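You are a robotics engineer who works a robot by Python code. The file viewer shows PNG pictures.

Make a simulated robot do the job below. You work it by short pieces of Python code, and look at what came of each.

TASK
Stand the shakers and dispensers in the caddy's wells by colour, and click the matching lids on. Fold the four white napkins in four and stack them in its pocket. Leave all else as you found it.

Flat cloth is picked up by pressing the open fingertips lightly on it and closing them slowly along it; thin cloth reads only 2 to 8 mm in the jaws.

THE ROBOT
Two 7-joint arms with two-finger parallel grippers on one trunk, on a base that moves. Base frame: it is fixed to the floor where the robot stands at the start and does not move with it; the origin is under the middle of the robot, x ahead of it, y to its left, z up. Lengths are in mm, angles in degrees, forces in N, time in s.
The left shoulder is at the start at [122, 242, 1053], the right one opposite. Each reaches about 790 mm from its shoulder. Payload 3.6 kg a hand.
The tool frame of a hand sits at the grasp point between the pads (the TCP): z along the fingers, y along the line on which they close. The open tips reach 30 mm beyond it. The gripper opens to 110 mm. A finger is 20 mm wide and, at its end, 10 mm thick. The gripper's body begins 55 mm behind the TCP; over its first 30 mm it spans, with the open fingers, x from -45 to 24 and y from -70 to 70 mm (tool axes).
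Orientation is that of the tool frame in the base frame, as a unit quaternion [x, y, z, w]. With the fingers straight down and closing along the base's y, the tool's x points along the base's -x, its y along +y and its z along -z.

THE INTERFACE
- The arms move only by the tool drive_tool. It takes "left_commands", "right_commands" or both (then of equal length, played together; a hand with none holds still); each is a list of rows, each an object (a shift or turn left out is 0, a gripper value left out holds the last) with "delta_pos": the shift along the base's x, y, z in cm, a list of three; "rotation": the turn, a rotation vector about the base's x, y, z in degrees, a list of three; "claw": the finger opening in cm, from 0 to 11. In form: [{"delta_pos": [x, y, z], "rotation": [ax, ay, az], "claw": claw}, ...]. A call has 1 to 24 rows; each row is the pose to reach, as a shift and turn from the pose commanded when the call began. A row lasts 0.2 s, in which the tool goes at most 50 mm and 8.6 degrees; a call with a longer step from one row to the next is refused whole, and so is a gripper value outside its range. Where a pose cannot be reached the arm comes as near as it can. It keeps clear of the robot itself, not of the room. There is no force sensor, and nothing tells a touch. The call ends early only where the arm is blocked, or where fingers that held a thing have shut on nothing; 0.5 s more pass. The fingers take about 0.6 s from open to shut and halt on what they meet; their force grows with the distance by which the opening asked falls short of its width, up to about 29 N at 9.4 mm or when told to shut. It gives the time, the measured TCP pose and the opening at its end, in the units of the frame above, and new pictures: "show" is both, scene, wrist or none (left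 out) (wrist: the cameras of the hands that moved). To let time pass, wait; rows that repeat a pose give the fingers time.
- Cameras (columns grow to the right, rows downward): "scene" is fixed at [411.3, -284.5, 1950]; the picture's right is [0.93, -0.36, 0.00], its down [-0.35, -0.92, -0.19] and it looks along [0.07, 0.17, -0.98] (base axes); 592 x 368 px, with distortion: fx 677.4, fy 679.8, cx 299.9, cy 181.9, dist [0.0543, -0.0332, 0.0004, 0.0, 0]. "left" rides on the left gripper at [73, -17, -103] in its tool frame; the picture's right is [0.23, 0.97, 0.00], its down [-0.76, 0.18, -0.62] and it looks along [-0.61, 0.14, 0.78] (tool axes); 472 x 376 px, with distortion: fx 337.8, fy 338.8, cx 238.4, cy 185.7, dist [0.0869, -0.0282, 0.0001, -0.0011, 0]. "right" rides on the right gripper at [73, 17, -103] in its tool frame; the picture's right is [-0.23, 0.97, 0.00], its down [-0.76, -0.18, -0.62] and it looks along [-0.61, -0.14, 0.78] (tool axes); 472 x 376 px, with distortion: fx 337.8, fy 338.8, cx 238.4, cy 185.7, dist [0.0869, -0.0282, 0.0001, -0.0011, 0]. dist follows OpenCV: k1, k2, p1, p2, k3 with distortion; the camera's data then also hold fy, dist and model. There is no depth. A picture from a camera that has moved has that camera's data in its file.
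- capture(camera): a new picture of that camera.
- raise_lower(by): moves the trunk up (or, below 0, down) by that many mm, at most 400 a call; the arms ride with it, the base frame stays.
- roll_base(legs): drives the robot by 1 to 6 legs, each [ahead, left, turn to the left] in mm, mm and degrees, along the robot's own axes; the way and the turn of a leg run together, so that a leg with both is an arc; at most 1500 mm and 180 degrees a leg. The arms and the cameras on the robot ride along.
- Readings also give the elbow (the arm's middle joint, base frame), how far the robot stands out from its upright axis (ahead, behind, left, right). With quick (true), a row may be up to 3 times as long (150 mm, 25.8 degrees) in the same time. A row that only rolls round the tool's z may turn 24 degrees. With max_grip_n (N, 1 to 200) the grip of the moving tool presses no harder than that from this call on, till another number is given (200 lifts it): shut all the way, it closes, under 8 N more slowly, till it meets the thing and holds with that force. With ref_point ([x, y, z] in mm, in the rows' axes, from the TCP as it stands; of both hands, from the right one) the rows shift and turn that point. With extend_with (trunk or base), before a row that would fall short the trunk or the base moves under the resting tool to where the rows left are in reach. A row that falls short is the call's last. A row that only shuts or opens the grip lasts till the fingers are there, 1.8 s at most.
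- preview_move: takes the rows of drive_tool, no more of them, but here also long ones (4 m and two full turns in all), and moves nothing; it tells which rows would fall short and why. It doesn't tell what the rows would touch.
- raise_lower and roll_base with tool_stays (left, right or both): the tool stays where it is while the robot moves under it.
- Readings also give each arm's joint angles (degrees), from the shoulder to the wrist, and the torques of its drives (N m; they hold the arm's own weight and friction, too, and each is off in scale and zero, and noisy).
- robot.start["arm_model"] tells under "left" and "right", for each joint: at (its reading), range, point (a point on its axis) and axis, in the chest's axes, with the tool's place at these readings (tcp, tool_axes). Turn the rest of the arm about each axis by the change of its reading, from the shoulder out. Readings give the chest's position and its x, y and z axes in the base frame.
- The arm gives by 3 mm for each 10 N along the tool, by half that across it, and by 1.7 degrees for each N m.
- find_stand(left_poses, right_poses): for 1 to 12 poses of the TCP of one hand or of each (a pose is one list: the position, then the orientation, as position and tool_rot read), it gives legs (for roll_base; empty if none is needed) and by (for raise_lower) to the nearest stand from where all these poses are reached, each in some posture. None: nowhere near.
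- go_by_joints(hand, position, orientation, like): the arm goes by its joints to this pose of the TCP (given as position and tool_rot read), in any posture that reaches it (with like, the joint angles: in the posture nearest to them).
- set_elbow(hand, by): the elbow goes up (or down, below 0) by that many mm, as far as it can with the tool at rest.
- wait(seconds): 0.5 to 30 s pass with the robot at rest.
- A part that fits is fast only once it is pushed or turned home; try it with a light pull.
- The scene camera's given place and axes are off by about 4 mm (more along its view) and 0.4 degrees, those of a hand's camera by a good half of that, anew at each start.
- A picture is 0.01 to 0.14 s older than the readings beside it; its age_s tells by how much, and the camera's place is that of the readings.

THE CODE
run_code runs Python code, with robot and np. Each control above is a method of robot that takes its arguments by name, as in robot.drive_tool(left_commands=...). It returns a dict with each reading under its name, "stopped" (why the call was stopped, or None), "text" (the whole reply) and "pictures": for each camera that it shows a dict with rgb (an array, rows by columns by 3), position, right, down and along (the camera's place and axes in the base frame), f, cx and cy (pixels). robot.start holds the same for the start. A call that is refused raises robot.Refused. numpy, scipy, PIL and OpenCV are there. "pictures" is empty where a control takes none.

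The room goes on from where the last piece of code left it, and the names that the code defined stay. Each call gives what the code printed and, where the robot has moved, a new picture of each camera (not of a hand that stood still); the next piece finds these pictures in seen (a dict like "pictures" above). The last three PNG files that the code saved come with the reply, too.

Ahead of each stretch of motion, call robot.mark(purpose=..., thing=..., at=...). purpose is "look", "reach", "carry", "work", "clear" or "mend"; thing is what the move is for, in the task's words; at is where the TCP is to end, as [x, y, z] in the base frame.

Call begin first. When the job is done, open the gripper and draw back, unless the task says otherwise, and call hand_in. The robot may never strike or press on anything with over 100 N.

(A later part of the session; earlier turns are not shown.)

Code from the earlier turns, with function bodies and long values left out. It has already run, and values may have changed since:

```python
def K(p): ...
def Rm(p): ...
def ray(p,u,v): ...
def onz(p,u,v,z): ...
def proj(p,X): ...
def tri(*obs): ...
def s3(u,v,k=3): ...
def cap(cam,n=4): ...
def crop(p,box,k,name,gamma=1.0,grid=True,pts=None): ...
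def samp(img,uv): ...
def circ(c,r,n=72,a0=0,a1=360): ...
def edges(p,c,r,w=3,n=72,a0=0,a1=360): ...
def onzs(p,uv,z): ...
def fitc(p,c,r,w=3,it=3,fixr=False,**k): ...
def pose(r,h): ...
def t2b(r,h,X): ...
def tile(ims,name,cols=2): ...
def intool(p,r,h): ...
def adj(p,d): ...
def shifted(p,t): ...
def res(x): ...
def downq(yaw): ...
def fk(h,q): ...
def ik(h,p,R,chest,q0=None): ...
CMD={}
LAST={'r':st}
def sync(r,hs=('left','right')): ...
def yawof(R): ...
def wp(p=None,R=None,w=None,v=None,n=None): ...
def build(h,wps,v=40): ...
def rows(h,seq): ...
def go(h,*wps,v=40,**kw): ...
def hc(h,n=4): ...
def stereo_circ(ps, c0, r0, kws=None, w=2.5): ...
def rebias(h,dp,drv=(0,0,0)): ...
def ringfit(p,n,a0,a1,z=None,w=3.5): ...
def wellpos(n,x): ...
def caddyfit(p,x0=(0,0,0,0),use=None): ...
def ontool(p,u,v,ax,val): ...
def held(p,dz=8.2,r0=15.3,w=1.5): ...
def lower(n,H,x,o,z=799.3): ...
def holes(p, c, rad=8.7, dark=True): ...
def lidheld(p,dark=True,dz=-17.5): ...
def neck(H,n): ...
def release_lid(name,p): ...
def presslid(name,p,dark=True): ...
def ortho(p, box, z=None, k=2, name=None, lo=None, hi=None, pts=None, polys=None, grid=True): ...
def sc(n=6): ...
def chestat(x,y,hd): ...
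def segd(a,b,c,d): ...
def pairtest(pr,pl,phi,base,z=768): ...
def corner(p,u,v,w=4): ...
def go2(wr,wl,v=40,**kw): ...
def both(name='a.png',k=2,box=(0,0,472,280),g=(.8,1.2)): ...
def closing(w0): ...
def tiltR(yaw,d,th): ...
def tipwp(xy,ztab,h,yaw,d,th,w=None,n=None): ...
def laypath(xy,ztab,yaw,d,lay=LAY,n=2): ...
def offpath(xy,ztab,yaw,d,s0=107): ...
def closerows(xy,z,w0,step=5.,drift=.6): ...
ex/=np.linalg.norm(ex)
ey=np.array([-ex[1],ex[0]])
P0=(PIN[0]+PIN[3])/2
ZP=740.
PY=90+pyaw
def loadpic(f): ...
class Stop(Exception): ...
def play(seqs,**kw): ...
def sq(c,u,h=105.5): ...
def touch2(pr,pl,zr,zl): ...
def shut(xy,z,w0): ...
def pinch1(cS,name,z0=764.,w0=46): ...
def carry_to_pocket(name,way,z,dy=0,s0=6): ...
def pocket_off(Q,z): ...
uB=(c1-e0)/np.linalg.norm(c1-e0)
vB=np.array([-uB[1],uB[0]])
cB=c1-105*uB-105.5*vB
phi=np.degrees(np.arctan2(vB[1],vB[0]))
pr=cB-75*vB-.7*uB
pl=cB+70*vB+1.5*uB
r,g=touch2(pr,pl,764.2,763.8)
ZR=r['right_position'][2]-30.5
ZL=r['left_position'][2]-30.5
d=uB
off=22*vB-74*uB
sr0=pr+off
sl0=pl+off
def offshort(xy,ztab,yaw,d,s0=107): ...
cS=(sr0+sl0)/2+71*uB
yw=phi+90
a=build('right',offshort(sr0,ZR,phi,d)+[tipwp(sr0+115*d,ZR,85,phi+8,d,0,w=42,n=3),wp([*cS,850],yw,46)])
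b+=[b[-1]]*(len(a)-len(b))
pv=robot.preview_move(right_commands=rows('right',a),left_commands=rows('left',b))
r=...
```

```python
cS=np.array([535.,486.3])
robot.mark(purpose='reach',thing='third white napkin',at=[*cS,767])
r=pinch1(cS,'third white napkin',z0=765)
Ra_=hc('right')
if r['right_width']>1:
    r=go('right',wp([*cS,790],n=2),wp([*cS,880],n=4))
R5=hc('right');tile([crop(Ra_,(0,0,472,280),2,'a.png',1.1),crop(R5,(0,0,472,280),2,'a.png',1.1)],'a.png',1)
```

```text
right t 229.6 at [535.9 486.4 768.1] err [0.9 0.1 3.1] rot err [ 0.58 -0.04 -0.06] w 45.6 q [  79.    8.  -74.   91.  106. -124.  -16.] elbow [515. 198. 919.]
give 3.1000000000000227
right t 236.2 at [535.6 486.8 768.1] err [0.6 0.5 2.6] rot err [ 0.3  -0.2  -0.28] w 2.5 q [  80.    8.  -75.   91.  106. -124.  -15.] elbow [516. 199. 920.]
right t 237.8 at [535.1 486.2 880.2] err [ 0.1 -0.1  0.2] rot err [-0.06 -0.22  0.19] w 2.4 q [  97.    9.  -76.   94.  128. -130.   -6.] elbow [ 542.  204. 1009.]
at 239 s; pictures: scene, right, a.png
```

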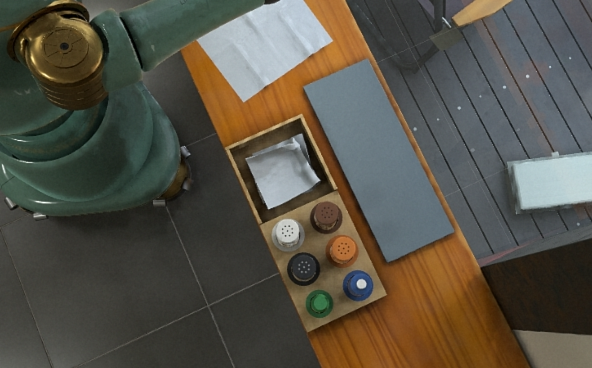

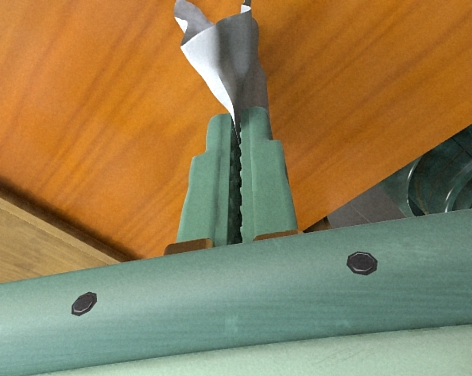

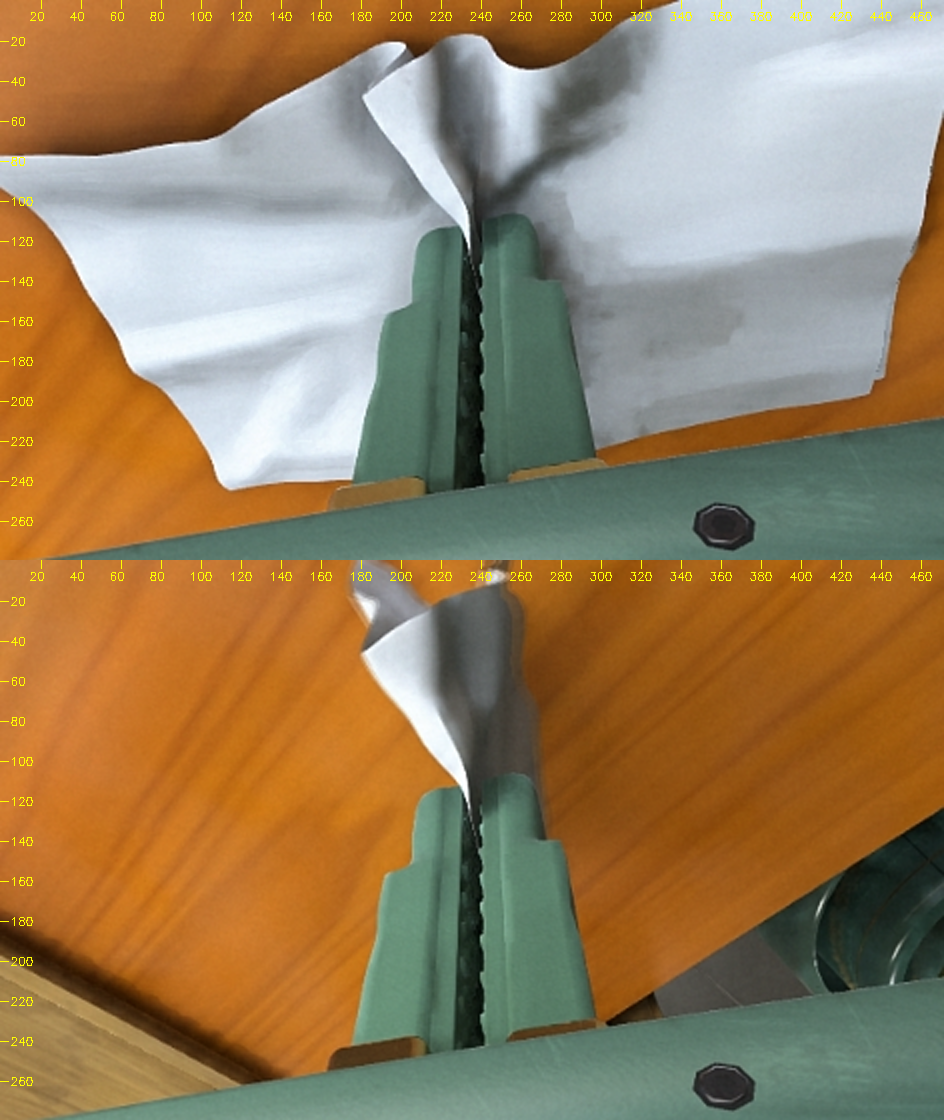

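```python
Q=carry_to_pocket('third white napkin',[wp([534,430,915],142),wp([524,150,920],tiltR(104,ex,6),v=48),wp([490,20,920],tiltR(96,ex,13))],ZP+13,dy=0,s0=0)
R5=hc('right');S5=sc()
crop(R5,(0,0,472,280),2,'a.png',.8);crop(S5,(190,80,370,250),5,'b.png',.9);
```

```text
16 every row is in reach
right t 242.9 at [411.2 -42.5 887.5] err [ 0.07  0.04 -0.34] rot err [ 0.25 -0.21 -0.09] w 2.4 q [  97.  117.  -80.  134.  147. -127.  -16.] elbow [ 203. -168. 1080.]
at 244 s; pictures: scene, right, a.png, b.png
```

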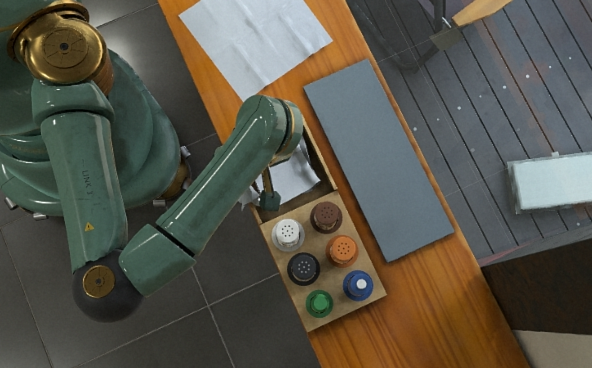

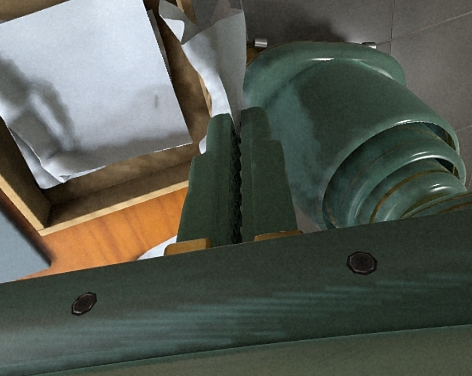

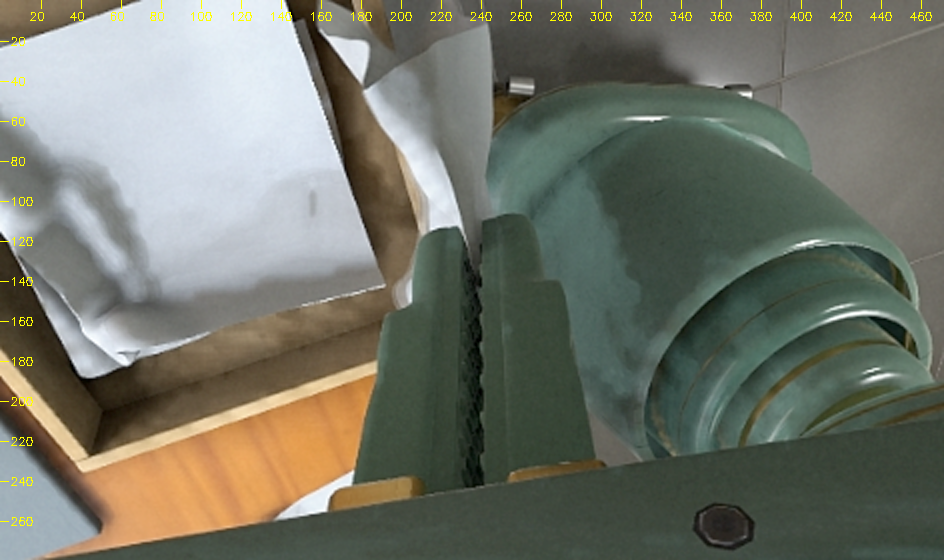

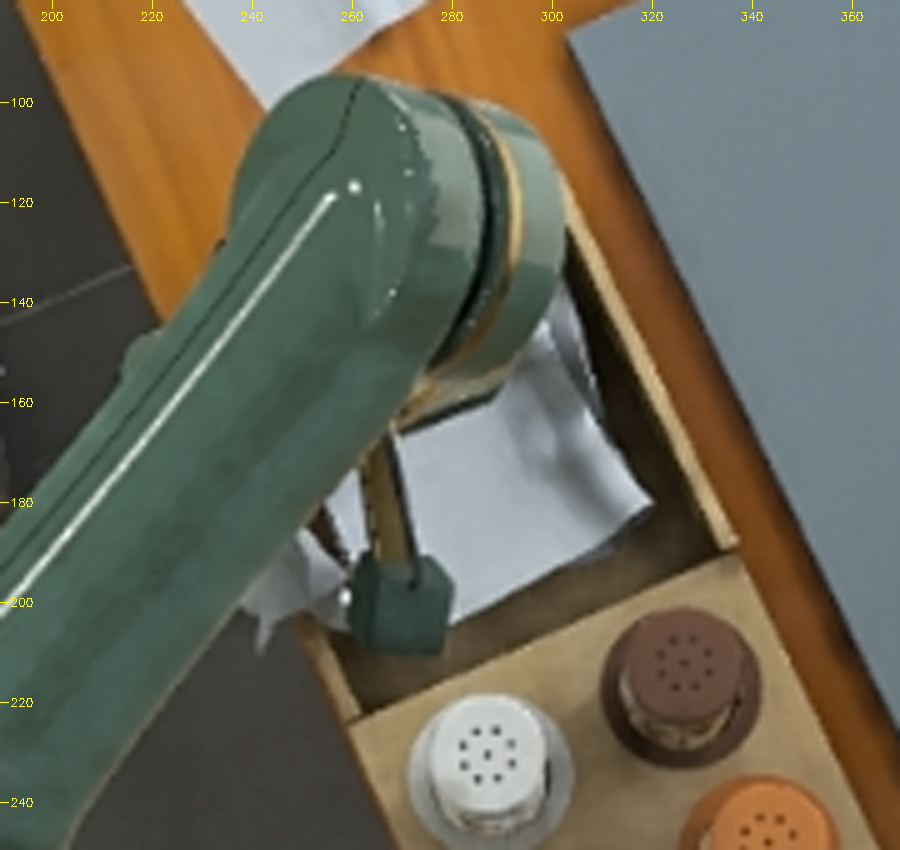

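```python
PLAY2=[(14,84,16),(38,70,19),(62,53,23),(82,36,27),(96,23,31),(107,14,34)]
r=go('right',*laypath(Q,ZP+12,PY,ex,PLAY2,n=2))
R5=hc('right');S5=sc()
crop(R5,(0,0,472,280),3,'a.png',.9);crop(S5,(190,80,370,250),5,'b.png',.9);
```

```text
right t 246.8 at [526.  -34.1 790.4] err [-0.34  0.09 -0.47] rot err [ 0.27 -0.2  -0.24] w 2.4 q [  88.   83.  -89.   97.  147. -130.  -18.] elbow [ 377. -138. 1035.]
at 247 s; pictures: scene, right, a.png, b.png
```

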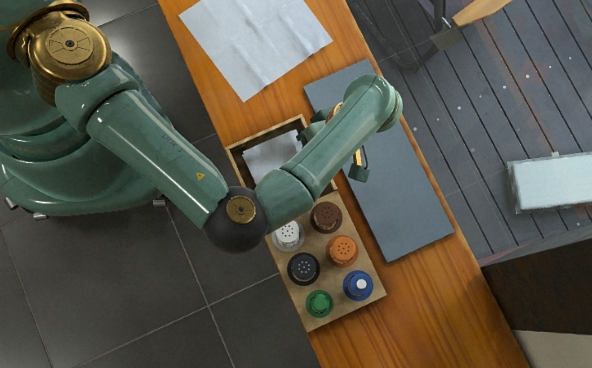

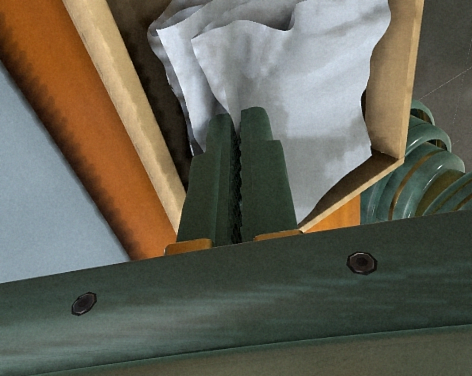

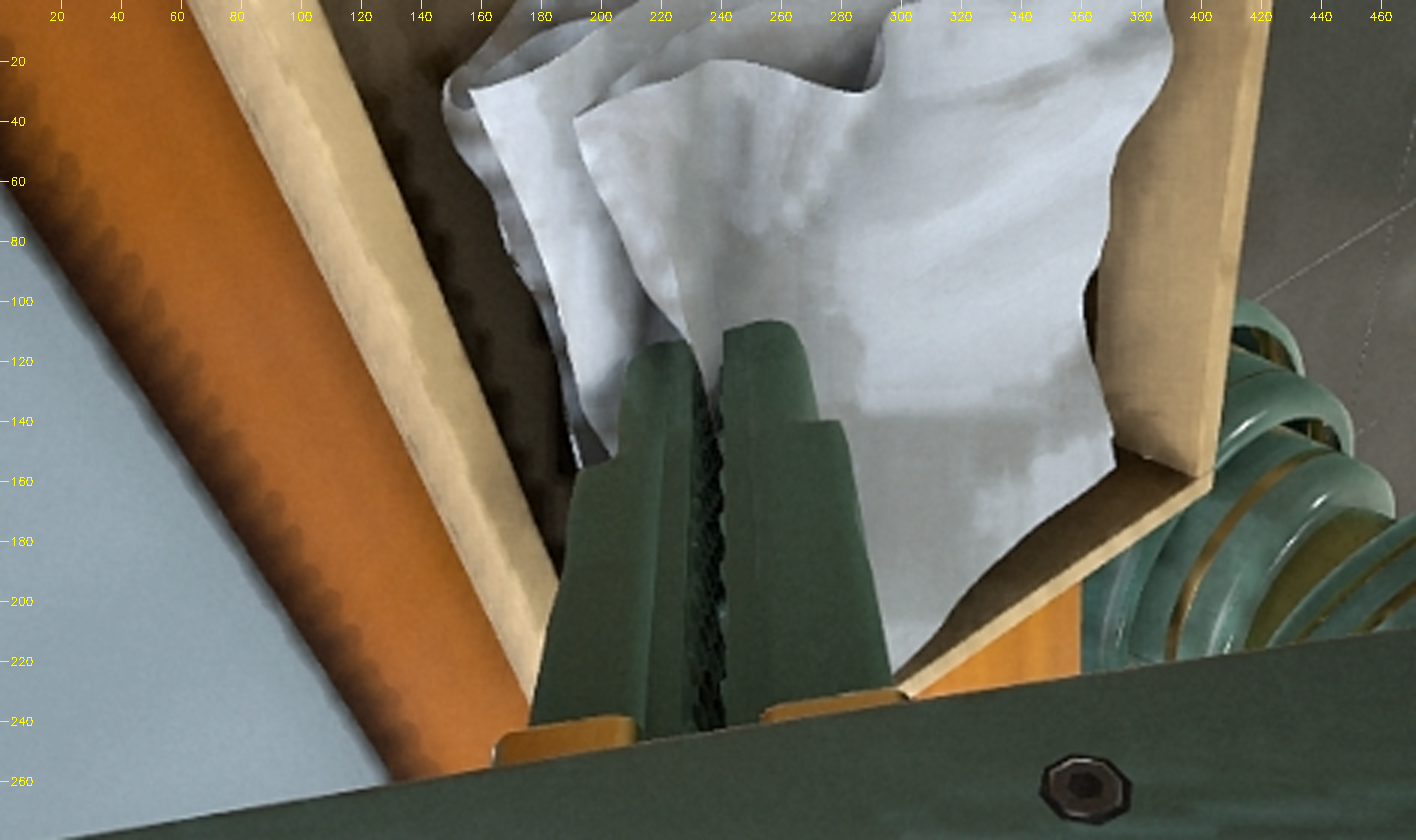

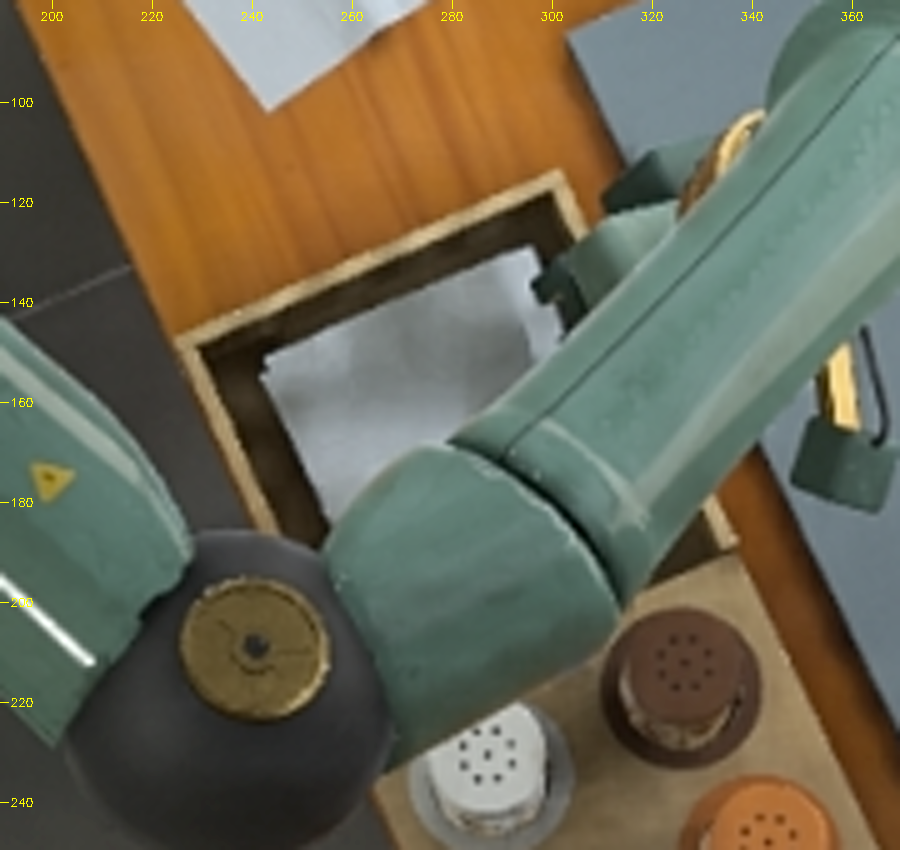

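```python
def pocket_off2(Q,z): return [tipwp(Q+109*ex,z,14,PY,ex,34,n=1),tipwp(Q+108*ex,z,17,PY,ex,33,w=17,n=1),tipwp(Q+116*ex,z,28,PY,ex,32,w=20,n=2),tipwp(Q+130*ex,z,50,PY,ex,24,w=24,n=2),tipwp(P0+80*ex-30*ey,ZP,140,PY,ex,0,w=70,n=3)]
robot.mark(purpose='clear',thing='third white napkin',at=[485,-65,910])
r=go('right',*pocket_off2(Q-6*ey,ZP+12))
Rp3=hc('right');crop(Rp3,(100,0,400,220),4,'a.png',.9)
robot.mark(purpose='reach',thing='fourth white napkin',at=[542,175,767])
r=robot.roll_base(legs=[[-16,-90,-15]],tool_stays='right');LAST['r']=r;sync(r);print(r['text'])
L5=hc('left');S5=sc()
```

```text
right t 249.2 at [484.5 -67.4 909.7] err [-0.34 -0.12 -0.3 ] rot err [-0.06 -0.57  0.07] w 70.0 q [ 107.  115.  -81.  126.  136. -120.  -26.] elbow [ 214. -170. 1059.]
time_s: 251.9
left_position: [607.2, 468.2, 894.2]
left_tool_rot: [0.866, 0.501, 0.002, 0.001]
left_width: 60.1
left_joint angles: [120.8, 41.9, -104.0, 99.3, 131.0, -101.3, -33.4]
left_joint torques: [16.25, -0.33, 6.53, -0.84, 0.04, 0.07, -0.05]
left_elbow: [418.0, 687.0, 1108.9]
right_position: [487.5, -63.1, 909.8]
right_tool_rot: [0.734, -0.679, 0.002, 0.0]
right_width: 70.0
right_joint angles: [104.8, 73.6, -78.5, 126.9, 137.0, -121.5, 1.4]
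right_joint torques: [9.24, 0.36, 7.09, -0.04, 0.01, -0.19, 0.05]
right_elbow: [296.0, -275.9, 1057.1]
trunk travel left (down, up): [-173.0, 590.0]
robot x, y, heading: [55.0, 253.2, 0.6]
stands out: [610.0, 310.0, 500.0, 600.0]
chest position: [157.9, 255.8, 1059.5]
chest axes: [[0.9586, 0.0069, -0.2848], [-0.0073, 1.0, -0.0003], [0.2847, 0.0023, 0.9586]]
at 252 s; pictures: scene, right, left, a.png
```

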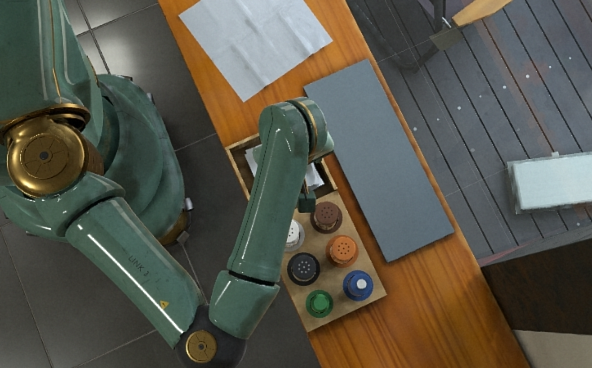

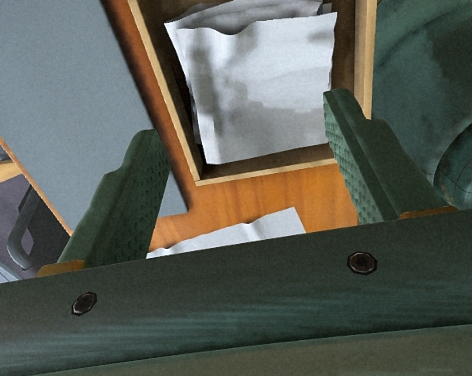

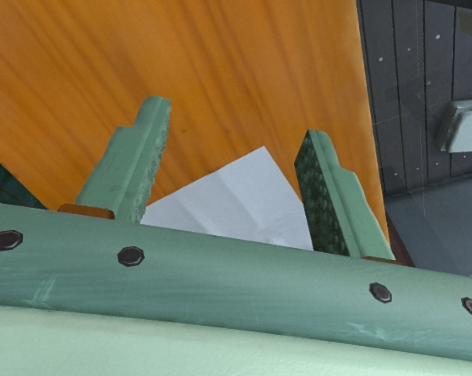

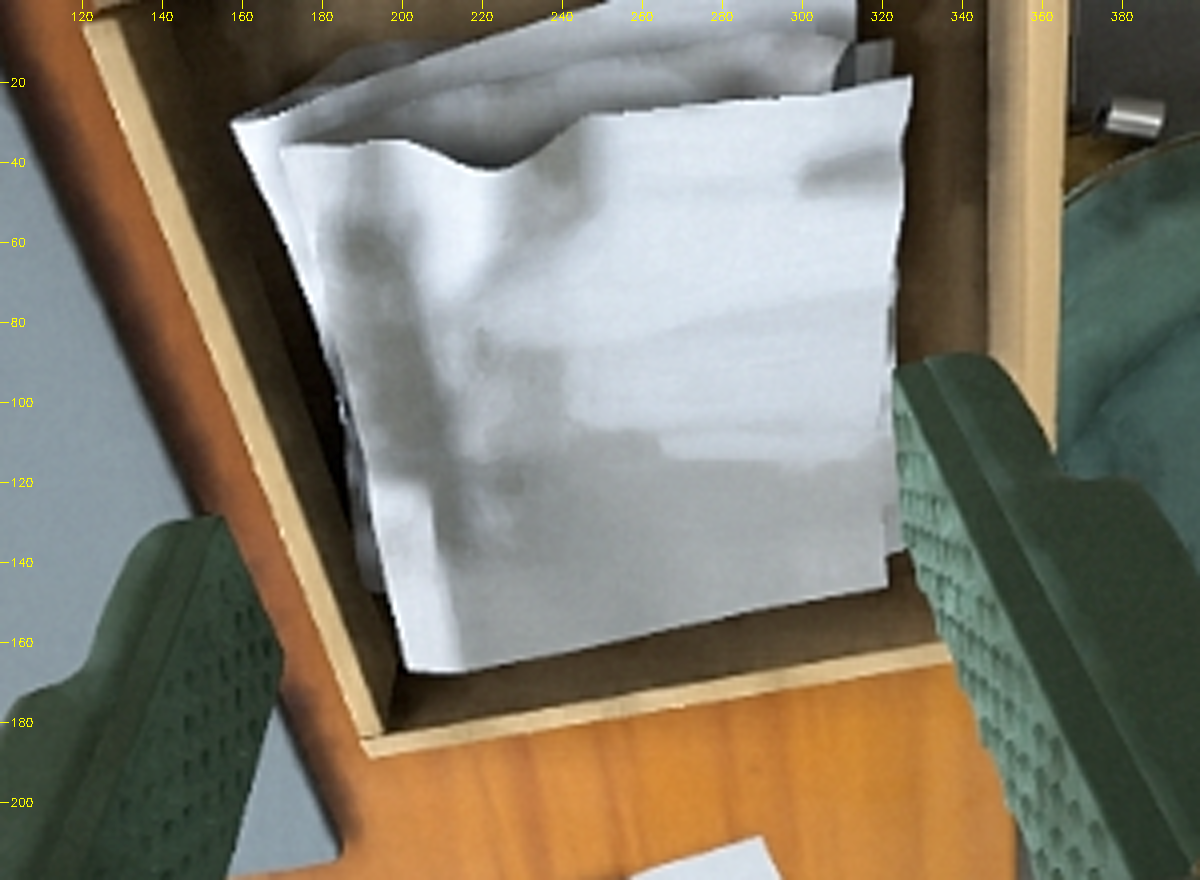

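```python
a1=onz(S5,*corner(S5,243,101,3),737)[:2];a2=onz(S5,*corner(S5,332,40,3),737)[:2];a4=onz(S5,*corner(S5,178,16,3),737)[:2];print(a1,a2,a4,onz(L5,264,145,737))
uA=(a2-a1)/np.linalg.norm(a2-a1);vA=np.array([-uA[1],uA[0]]);cA=(a2+a4)/2;print(uA,cA,np.linalg.norm(a2-a1),np.linalg.norm(a4-a1))
phi=np.degrees(np.arctan2(vA[1],vA[0]))
pr=cA-72*vA;pl=cA+72*vA
a=build('right',[wp([520,60,895],98,55),wp([*pr,860],phi,42)])
b=build('left',[wp([*pl,860],phi-180,42)])
n=max(len(a),len(b));a+=[a[-1]]*(n-len(a));b+=[b[-1]]*(n-len(b))
pv=robot.preview_move(right_commands=rows('right',a),left_commands=rows('left',b));print(n,pv['text'])
if 'every row' in pv['text']:
    r=play({'right':a,'left':b})
    L4,R4=both('b.png')
    B=(360,690,80,410)
    tile([ortho(L4,B,z=737,lo=30,hi=230,polys=[sq(cA,uA)]),ortho(R4,B,z=737,lo=30,hi=255,polys=[sq(cA,uA)])],'a.png')
```

```text
[452.01 114.14] [651.68 167.5 ] [395.   320.23] [607.43 379.55 737.  ]
[0.97 0.26] [523.34 243.87] 206.67873491278013 213.83160031248872
8 every row is in reach
right t 254.1 at [541.3 173.9 859.5] err [-0.63 -0.41 -0.5 ] rot err [ 0.16  0.02 -0.01] w 42.0 q [ 101.   28.  -85.  109.  125. -115.   14.] elbow [ 466. -106. 1031.]
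left t 254.1 at [504.9 313.6 860.5] err [0.15 0.17 0.5 ] rot err [-0.02  0.16  0.15] w 42.0 q [ 126.   20. -112.  114.  126.  -82.   35.] elbow [ 461.  584. 1146.]
at 254 s; pictures: scene, right, left, b.png, a.png
```

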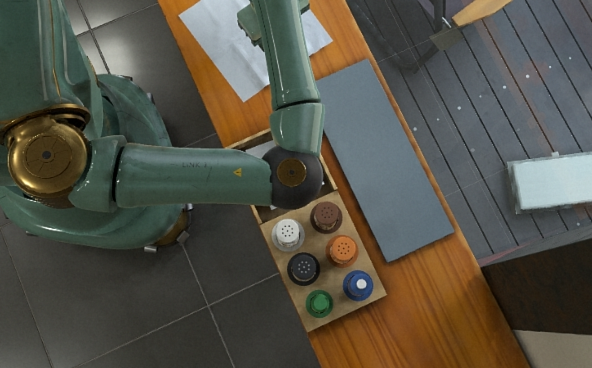

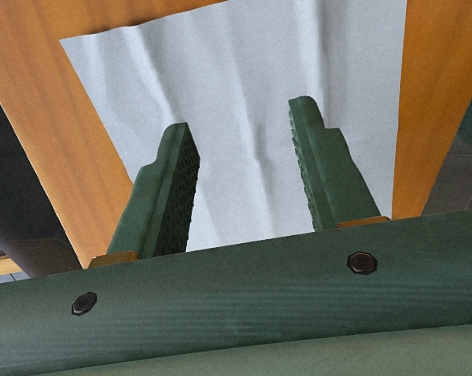

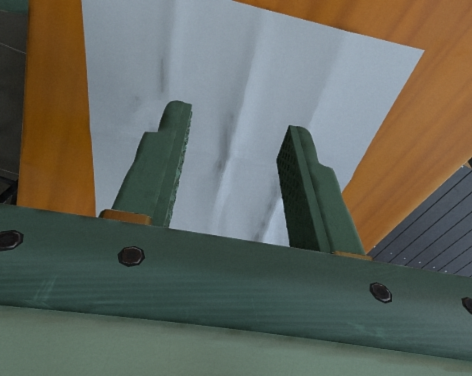

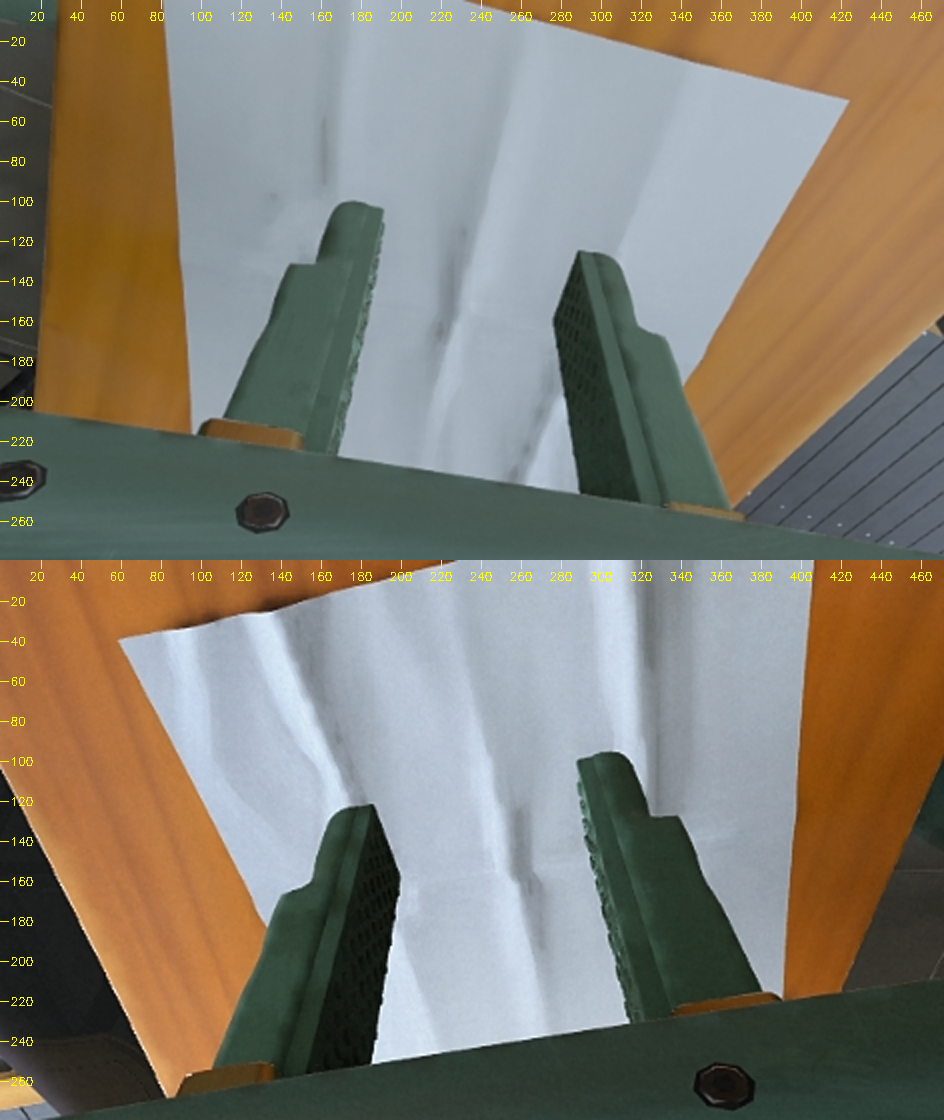

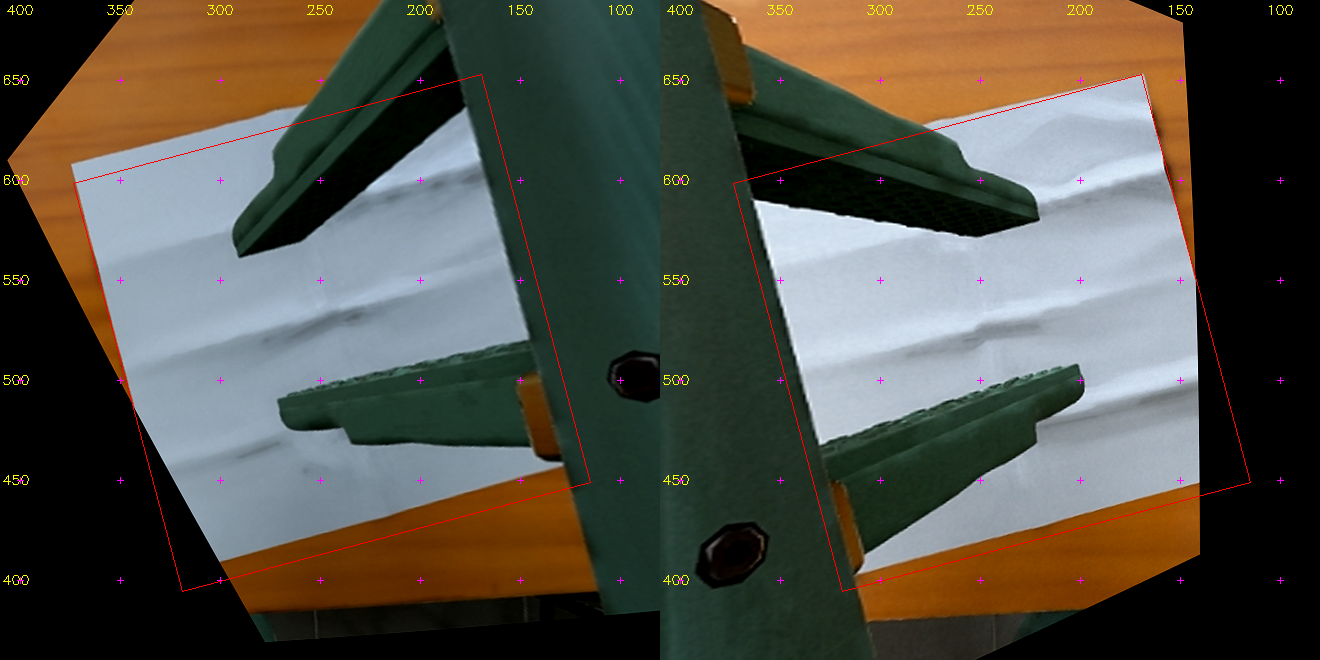

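```python
pr=cA-72*vA+3.7*uA;pl=cA+72*vA+9.3*uA
r,g=touch2(pr,pl,764.2,763.8)
assert min(g)>1.2 and max(g)<6
robot.mark(purpose='work',thing='fourth white napkin',at=[*pr,767])
ZR=r['right_position'][2]-30.5;ZL=r['left_position'][2]-30.5
r=go2(shut(pr,ZR+28.3,42),shut(pl,ZL+28.3,42))
L5,R5=both('b.png')
assert min(r['right_width'],r['left_width'])>1
off=-66*uA+10*vA;d=uA
sr0=pr+off;sl0=pl+off
a=build('right',[wp([*(pr+.1*off),ZR+50],n=2),wp([*sr0,ZR+132],n=5)]+laypath(sr0,ZR,phi,d))
b=build('left',[wp([*(pl+.1*off),ZL+50],n=2),wp([*sl0,ZL+132],n=5)]+laypath(sl0,ZL,phi-180,d))
pv=robot.preview_move(right_commands=rows('right',a),left_commands=rows('left',b));print(pv['text'],sr0,sl0)
if 'every row' in pv['text']:
    r=play({'right':a[:7],'left':b[:7]})
    L5,R5=both()
```

```text
right t 255.5 at [545.  175.1 766.6] err [-0.51 -0.16  2.4 ] rot err [-0.19 -0.43 -0.01] w 41.9 q [  87.   27.  -85.  105.  108. -111.    8.] elbow [ 454. -100.  961.]
left t 255.5 at [513.3 315.6 766.7] err [-0.44 -0.23  2.9 ] rot err [ 0.25 -0.05  0.24] w 41.9 q [ 114.   18. -117.  109.  111.  -76.   35.] elbow [ 477.  574. 1082.]
give (2.3999999999999773, 2.900000000000091)
right t 257.5 at [545.3 175.6 766.6] err [-0.21  0.34  2.2 ] rot err [ 0.13 -0.39 -0.01] w 1.8 q [  87.   27.  -85.  105.  108. -110.    8.] elbow [ 454. -100.  961.]
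left t 257.5 at [513.5 315.4 766.7] err [-0.24 -0.43  2.2 ] rot err [ 0.09 -0.07 -0.26] w 1.8 q [ 114.   18. -117.  109.  110.  -76.   35.] elbow [ 477.  574. 1081.]
every row is in reach [479.16 167.88] [447.39 308.45]
right t 260.1 at [478.7 167.5 867.7] err [-0.46 -0.38 -0.4 ] rot err [-0.16 -0.02 -0.01] w 1.8 q [ 104.   31.  -87.  123.  127. -114.   25.] elbow [ 461. -121. 1044.]
left t 260.1 at [447.  307.8 868.5] err [-0.39 -0.65  0.3 ] rot err [-0.16 -0.02 -0.26] w 1.8 q [ 130.   20. -111.  125.  124.  -80.   46.] elbow [ 457.  578. 1164.]
at 261 s; pictures: scene, right, left, b.png, a.png
```

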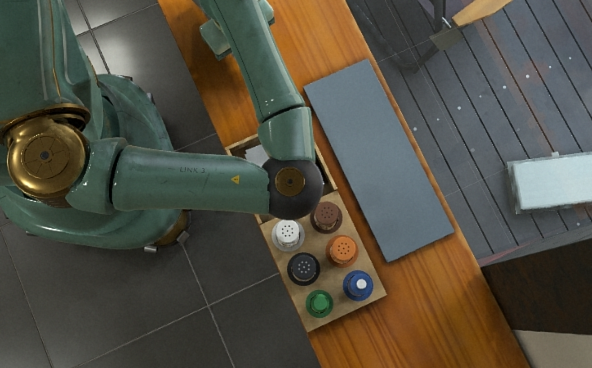

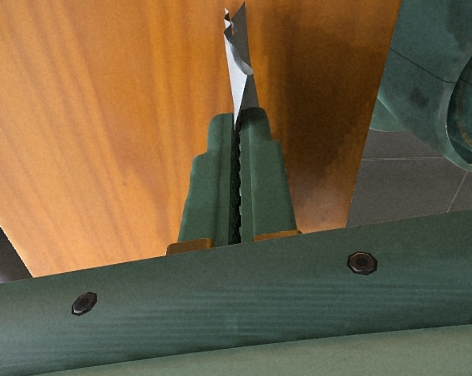

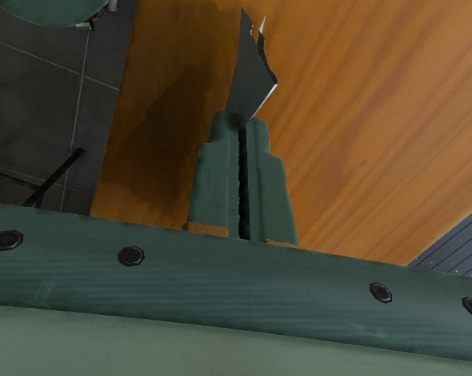

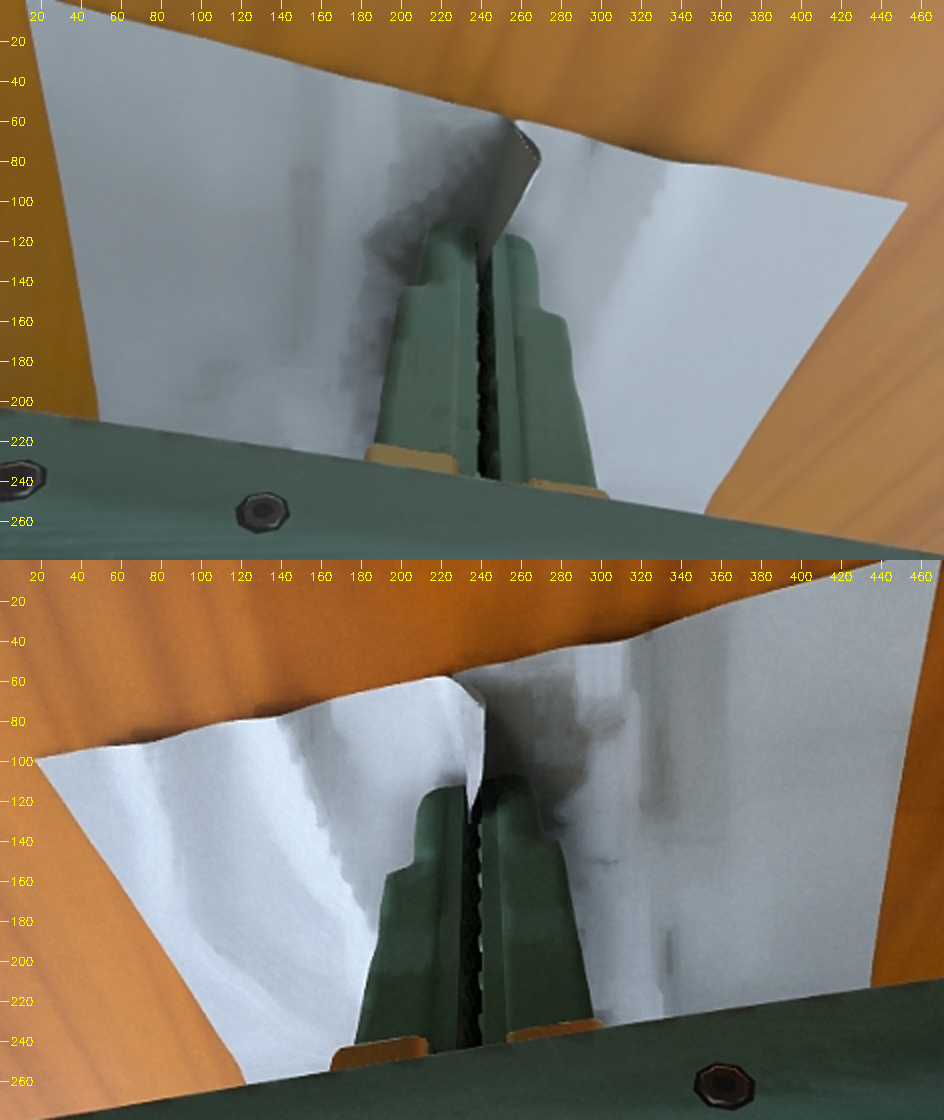

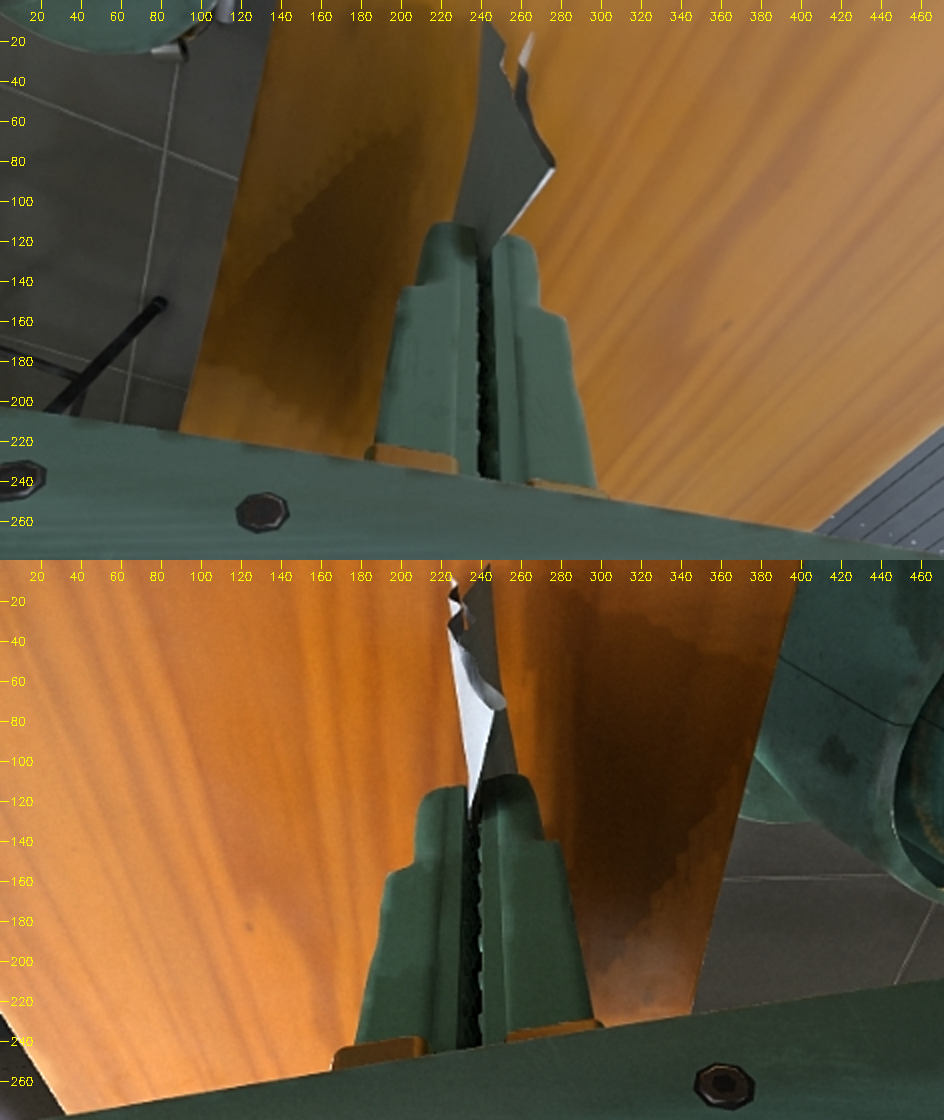

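```python
r=play({'right':a[7:],'left':b[7:]})
L5,R5=both('c.png')
cS=(sr0+sl0)/2+76*uA;yw=phi-90
robot.mark(purpose='clear',thing='fourth white napkin',at=[*cS,850])
a=build('right',offshort(sr0,ZR,phi,d)+[tipwp(sr0+115*d,ZR,85,phi-8,d,0,w=42,n=3),wp([*cS,850],yw,46)])
b=build('left',offshort(sl0,ZL,phi-180,d)+[tipwp(sl0+110*d+25*vA,ZL,90,phi-180,d,0,w=42,n=3),wp([470,450,930],-65,90,n=5)])
b+=[b[-1]]*(len(a)-len(b))
pv=robot.preview_move(right_commands=rows('right',a),left_commands=rows('left',b));print(len(a),pv['text'])
if 'every row' in pv['text']:
    r=play({'right':a,'left':b})
    L5,R5=both('b.png')
    B=(400,690,100,400)
    tile([ortho(L5,B,z=739,lo=30,hi=230,pts=[cS]),ortho(R5,B,z=739,lo=30,hi=255,pts=[cS])],'a.png')
```

```text
right t 264.7 at [596.1 198.6 776.2] err [-0.93 -0.78  0.12] rot err [-0.03 -0.27 -0.14] w 1.8 q [  95.    4.  -92.   54.  149. -133.   -4.] elbow [484.  22. 991.]
left t 264.7 at [564.7 339.2 776.7] err [-0.56 -0.75  0.52] rot err [-0.03 -0.27 -0.14] w 1.8 q [ 106.   18. -110.   75.  153.  -98.    3.] elbow [ 478.  571. 1040.]
18 every row is in reach
right t 268.8 at [535.8 257.  849.9] err [-0.9  -0.79 -0.1 ] rot err [-0.34 -0.04 -0.02] w 44.8 q [ 114.   13. -101.  100.  125.  -96.  100.] elbow [ 487.  -24. 1089.]
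left t 268.8 at [469.4 448.9 929.9] err [-0.6 -1.1 -0.1] rot err [0.06 0.1  0.  ] w 89.7 q [ 143.   48. -117.  130.  136.  -91.   36.] elbow [ 365.  712. 1180.]
at 269 s; pictures: scene, right, left, c.png, b.png, a.png
```

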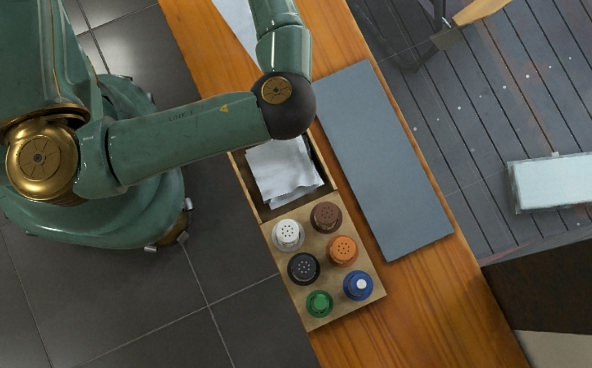

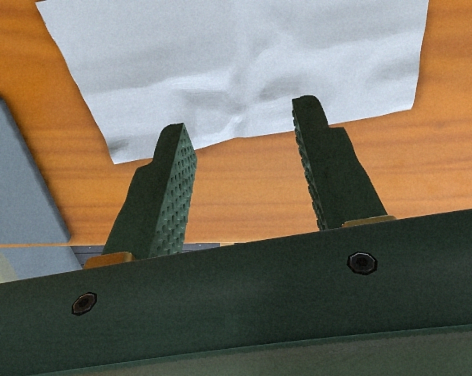

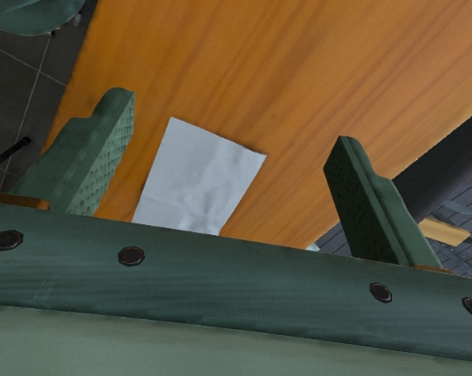

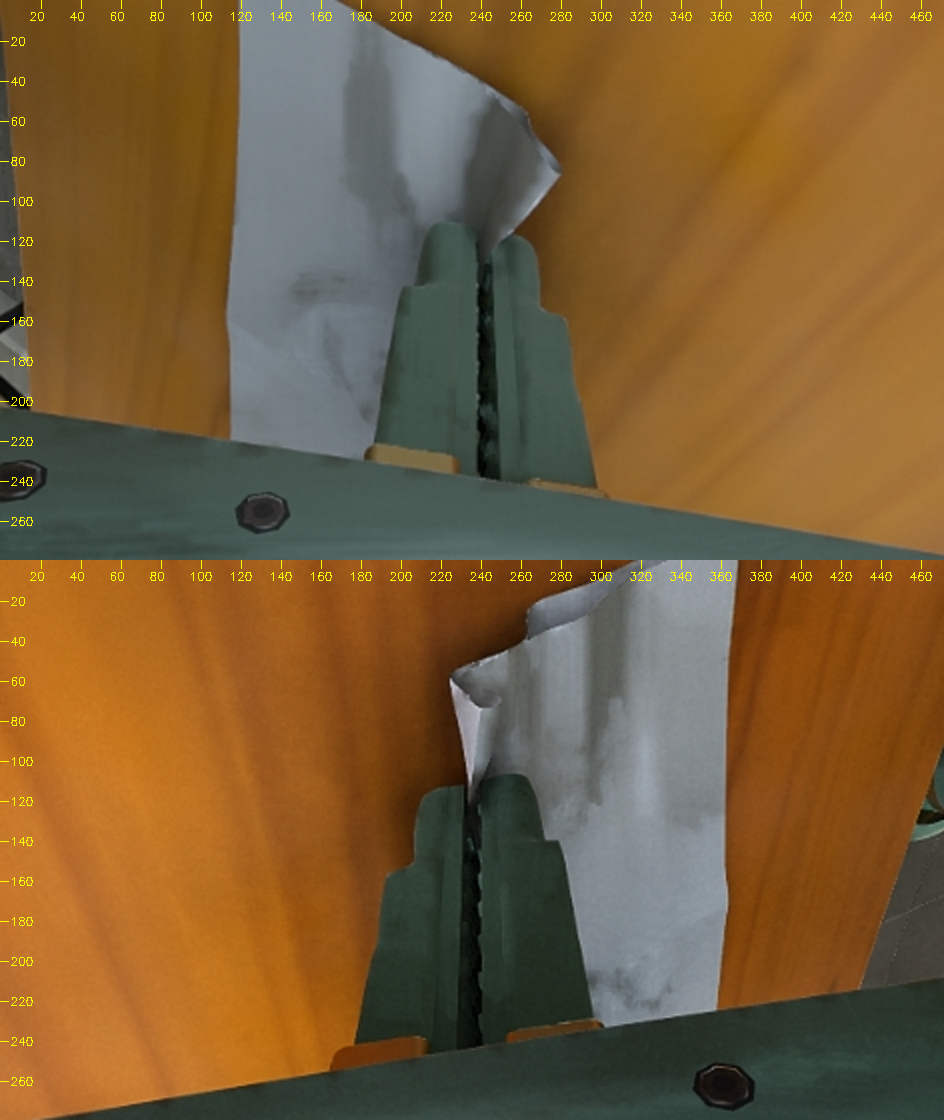

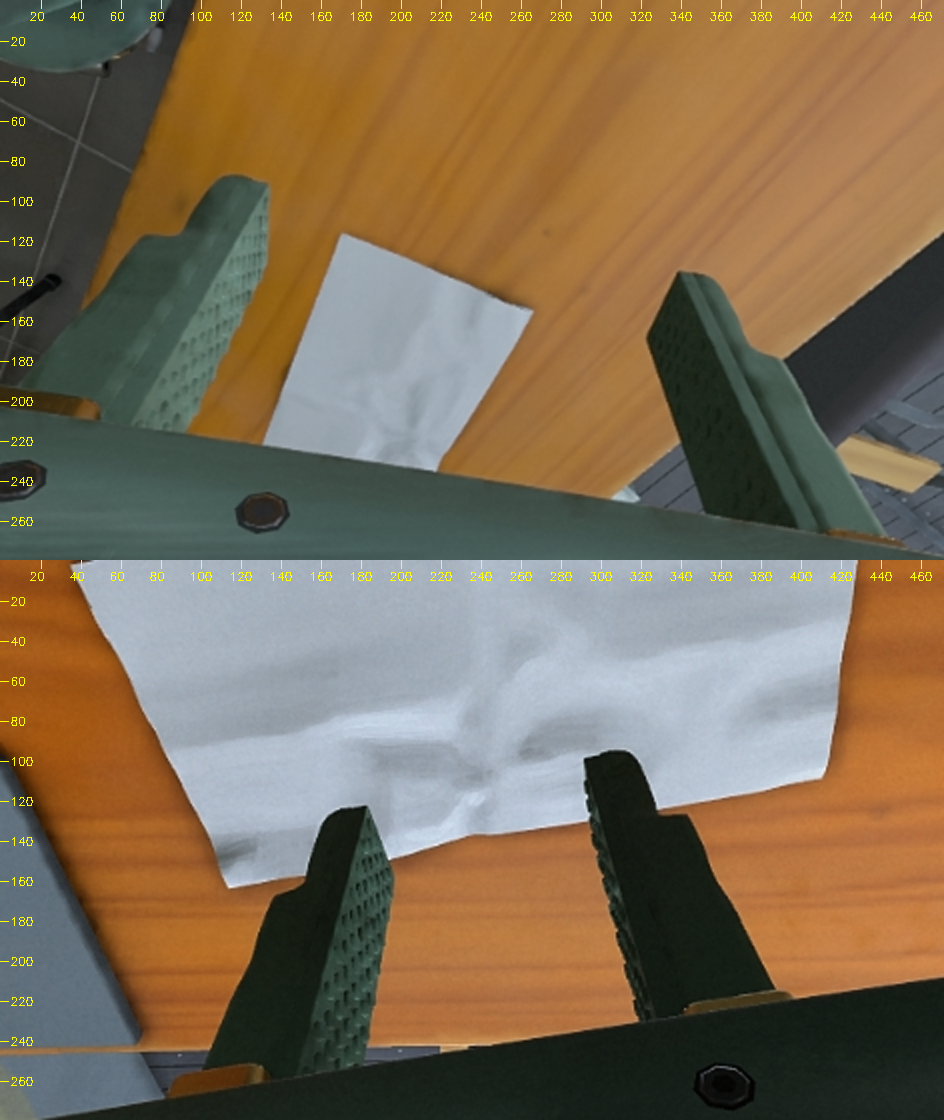

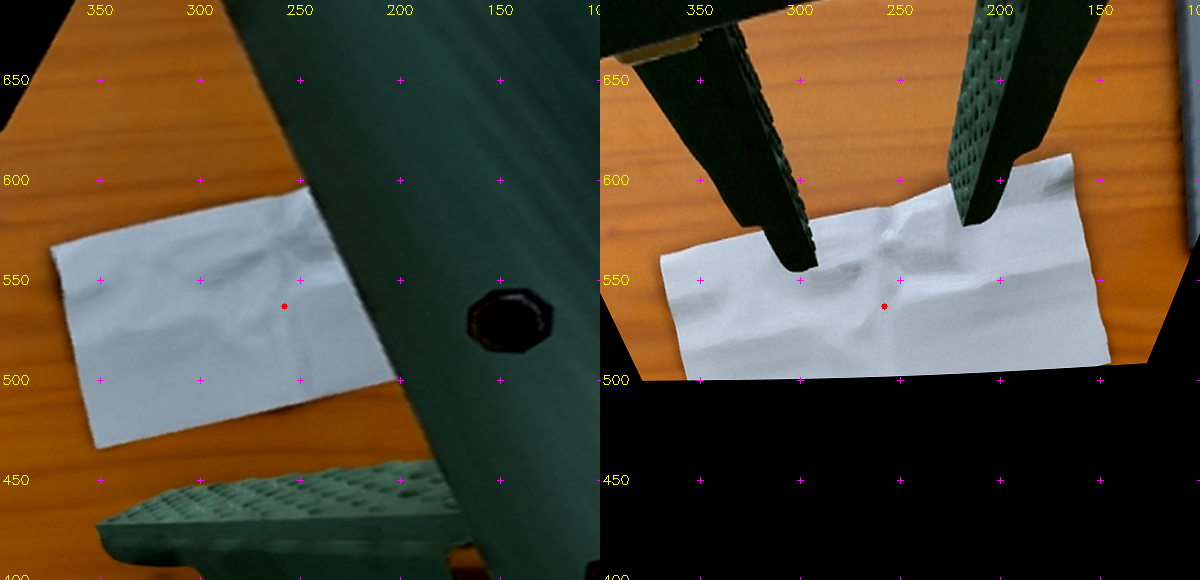

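```python
cS=np.array([538.,256.5])
robot.mark(purpose='reach',thing='fourth white napkin',at=[*cS,767])
r=pinch1(cS,'fourth white napkin',z0=764)
Ra_=hc('right')
if r['right_width']>1:
    r=go('right',wp([*cS,790],n=2),wp([*cS,885],n=4))
R5=hc('right');tile([crop(Ra_,(0,0,472,280),2,'a.png',1.1),crop(R5,(0,0,472,280),2,'a.png',1.1)],'a.png',1)
S5=sc(8);crop(S5,(215,105,345,235),8,'b.png',.9);
```

```text
right t 270.2 at [537.2 256.  765.9] err [-0.8 -0.5  1.9] rot err [0.   0.   0.21] w 44.7 q [ 104.   12. -105.   96.  112.  -90.   97.] elbow [ 489.  -19. 1032.]
give 1.8999999999999773
right t 276.8 at [537.5 256.  765.9] err [-0.5 -0.5  2.6] rot err [-0.23 -0.03 -0.14] w 2.1 q [ 104.   12. -105.   96.  112.  -90.   98.] elbow [ 489.  -19. 1033.]
right t 278.7 at [537.4 255.9 885. ] err [-0.6 -0.6  0. ] rot err [ 0.01 -0.11 -0.02] w 2.1 q [ 119.   13. -100.   99.  130.  -97.  100.] elbow [ 483.  -26. 1114.]
at 279 s; pictures: scene, right, a.png, b.png
```

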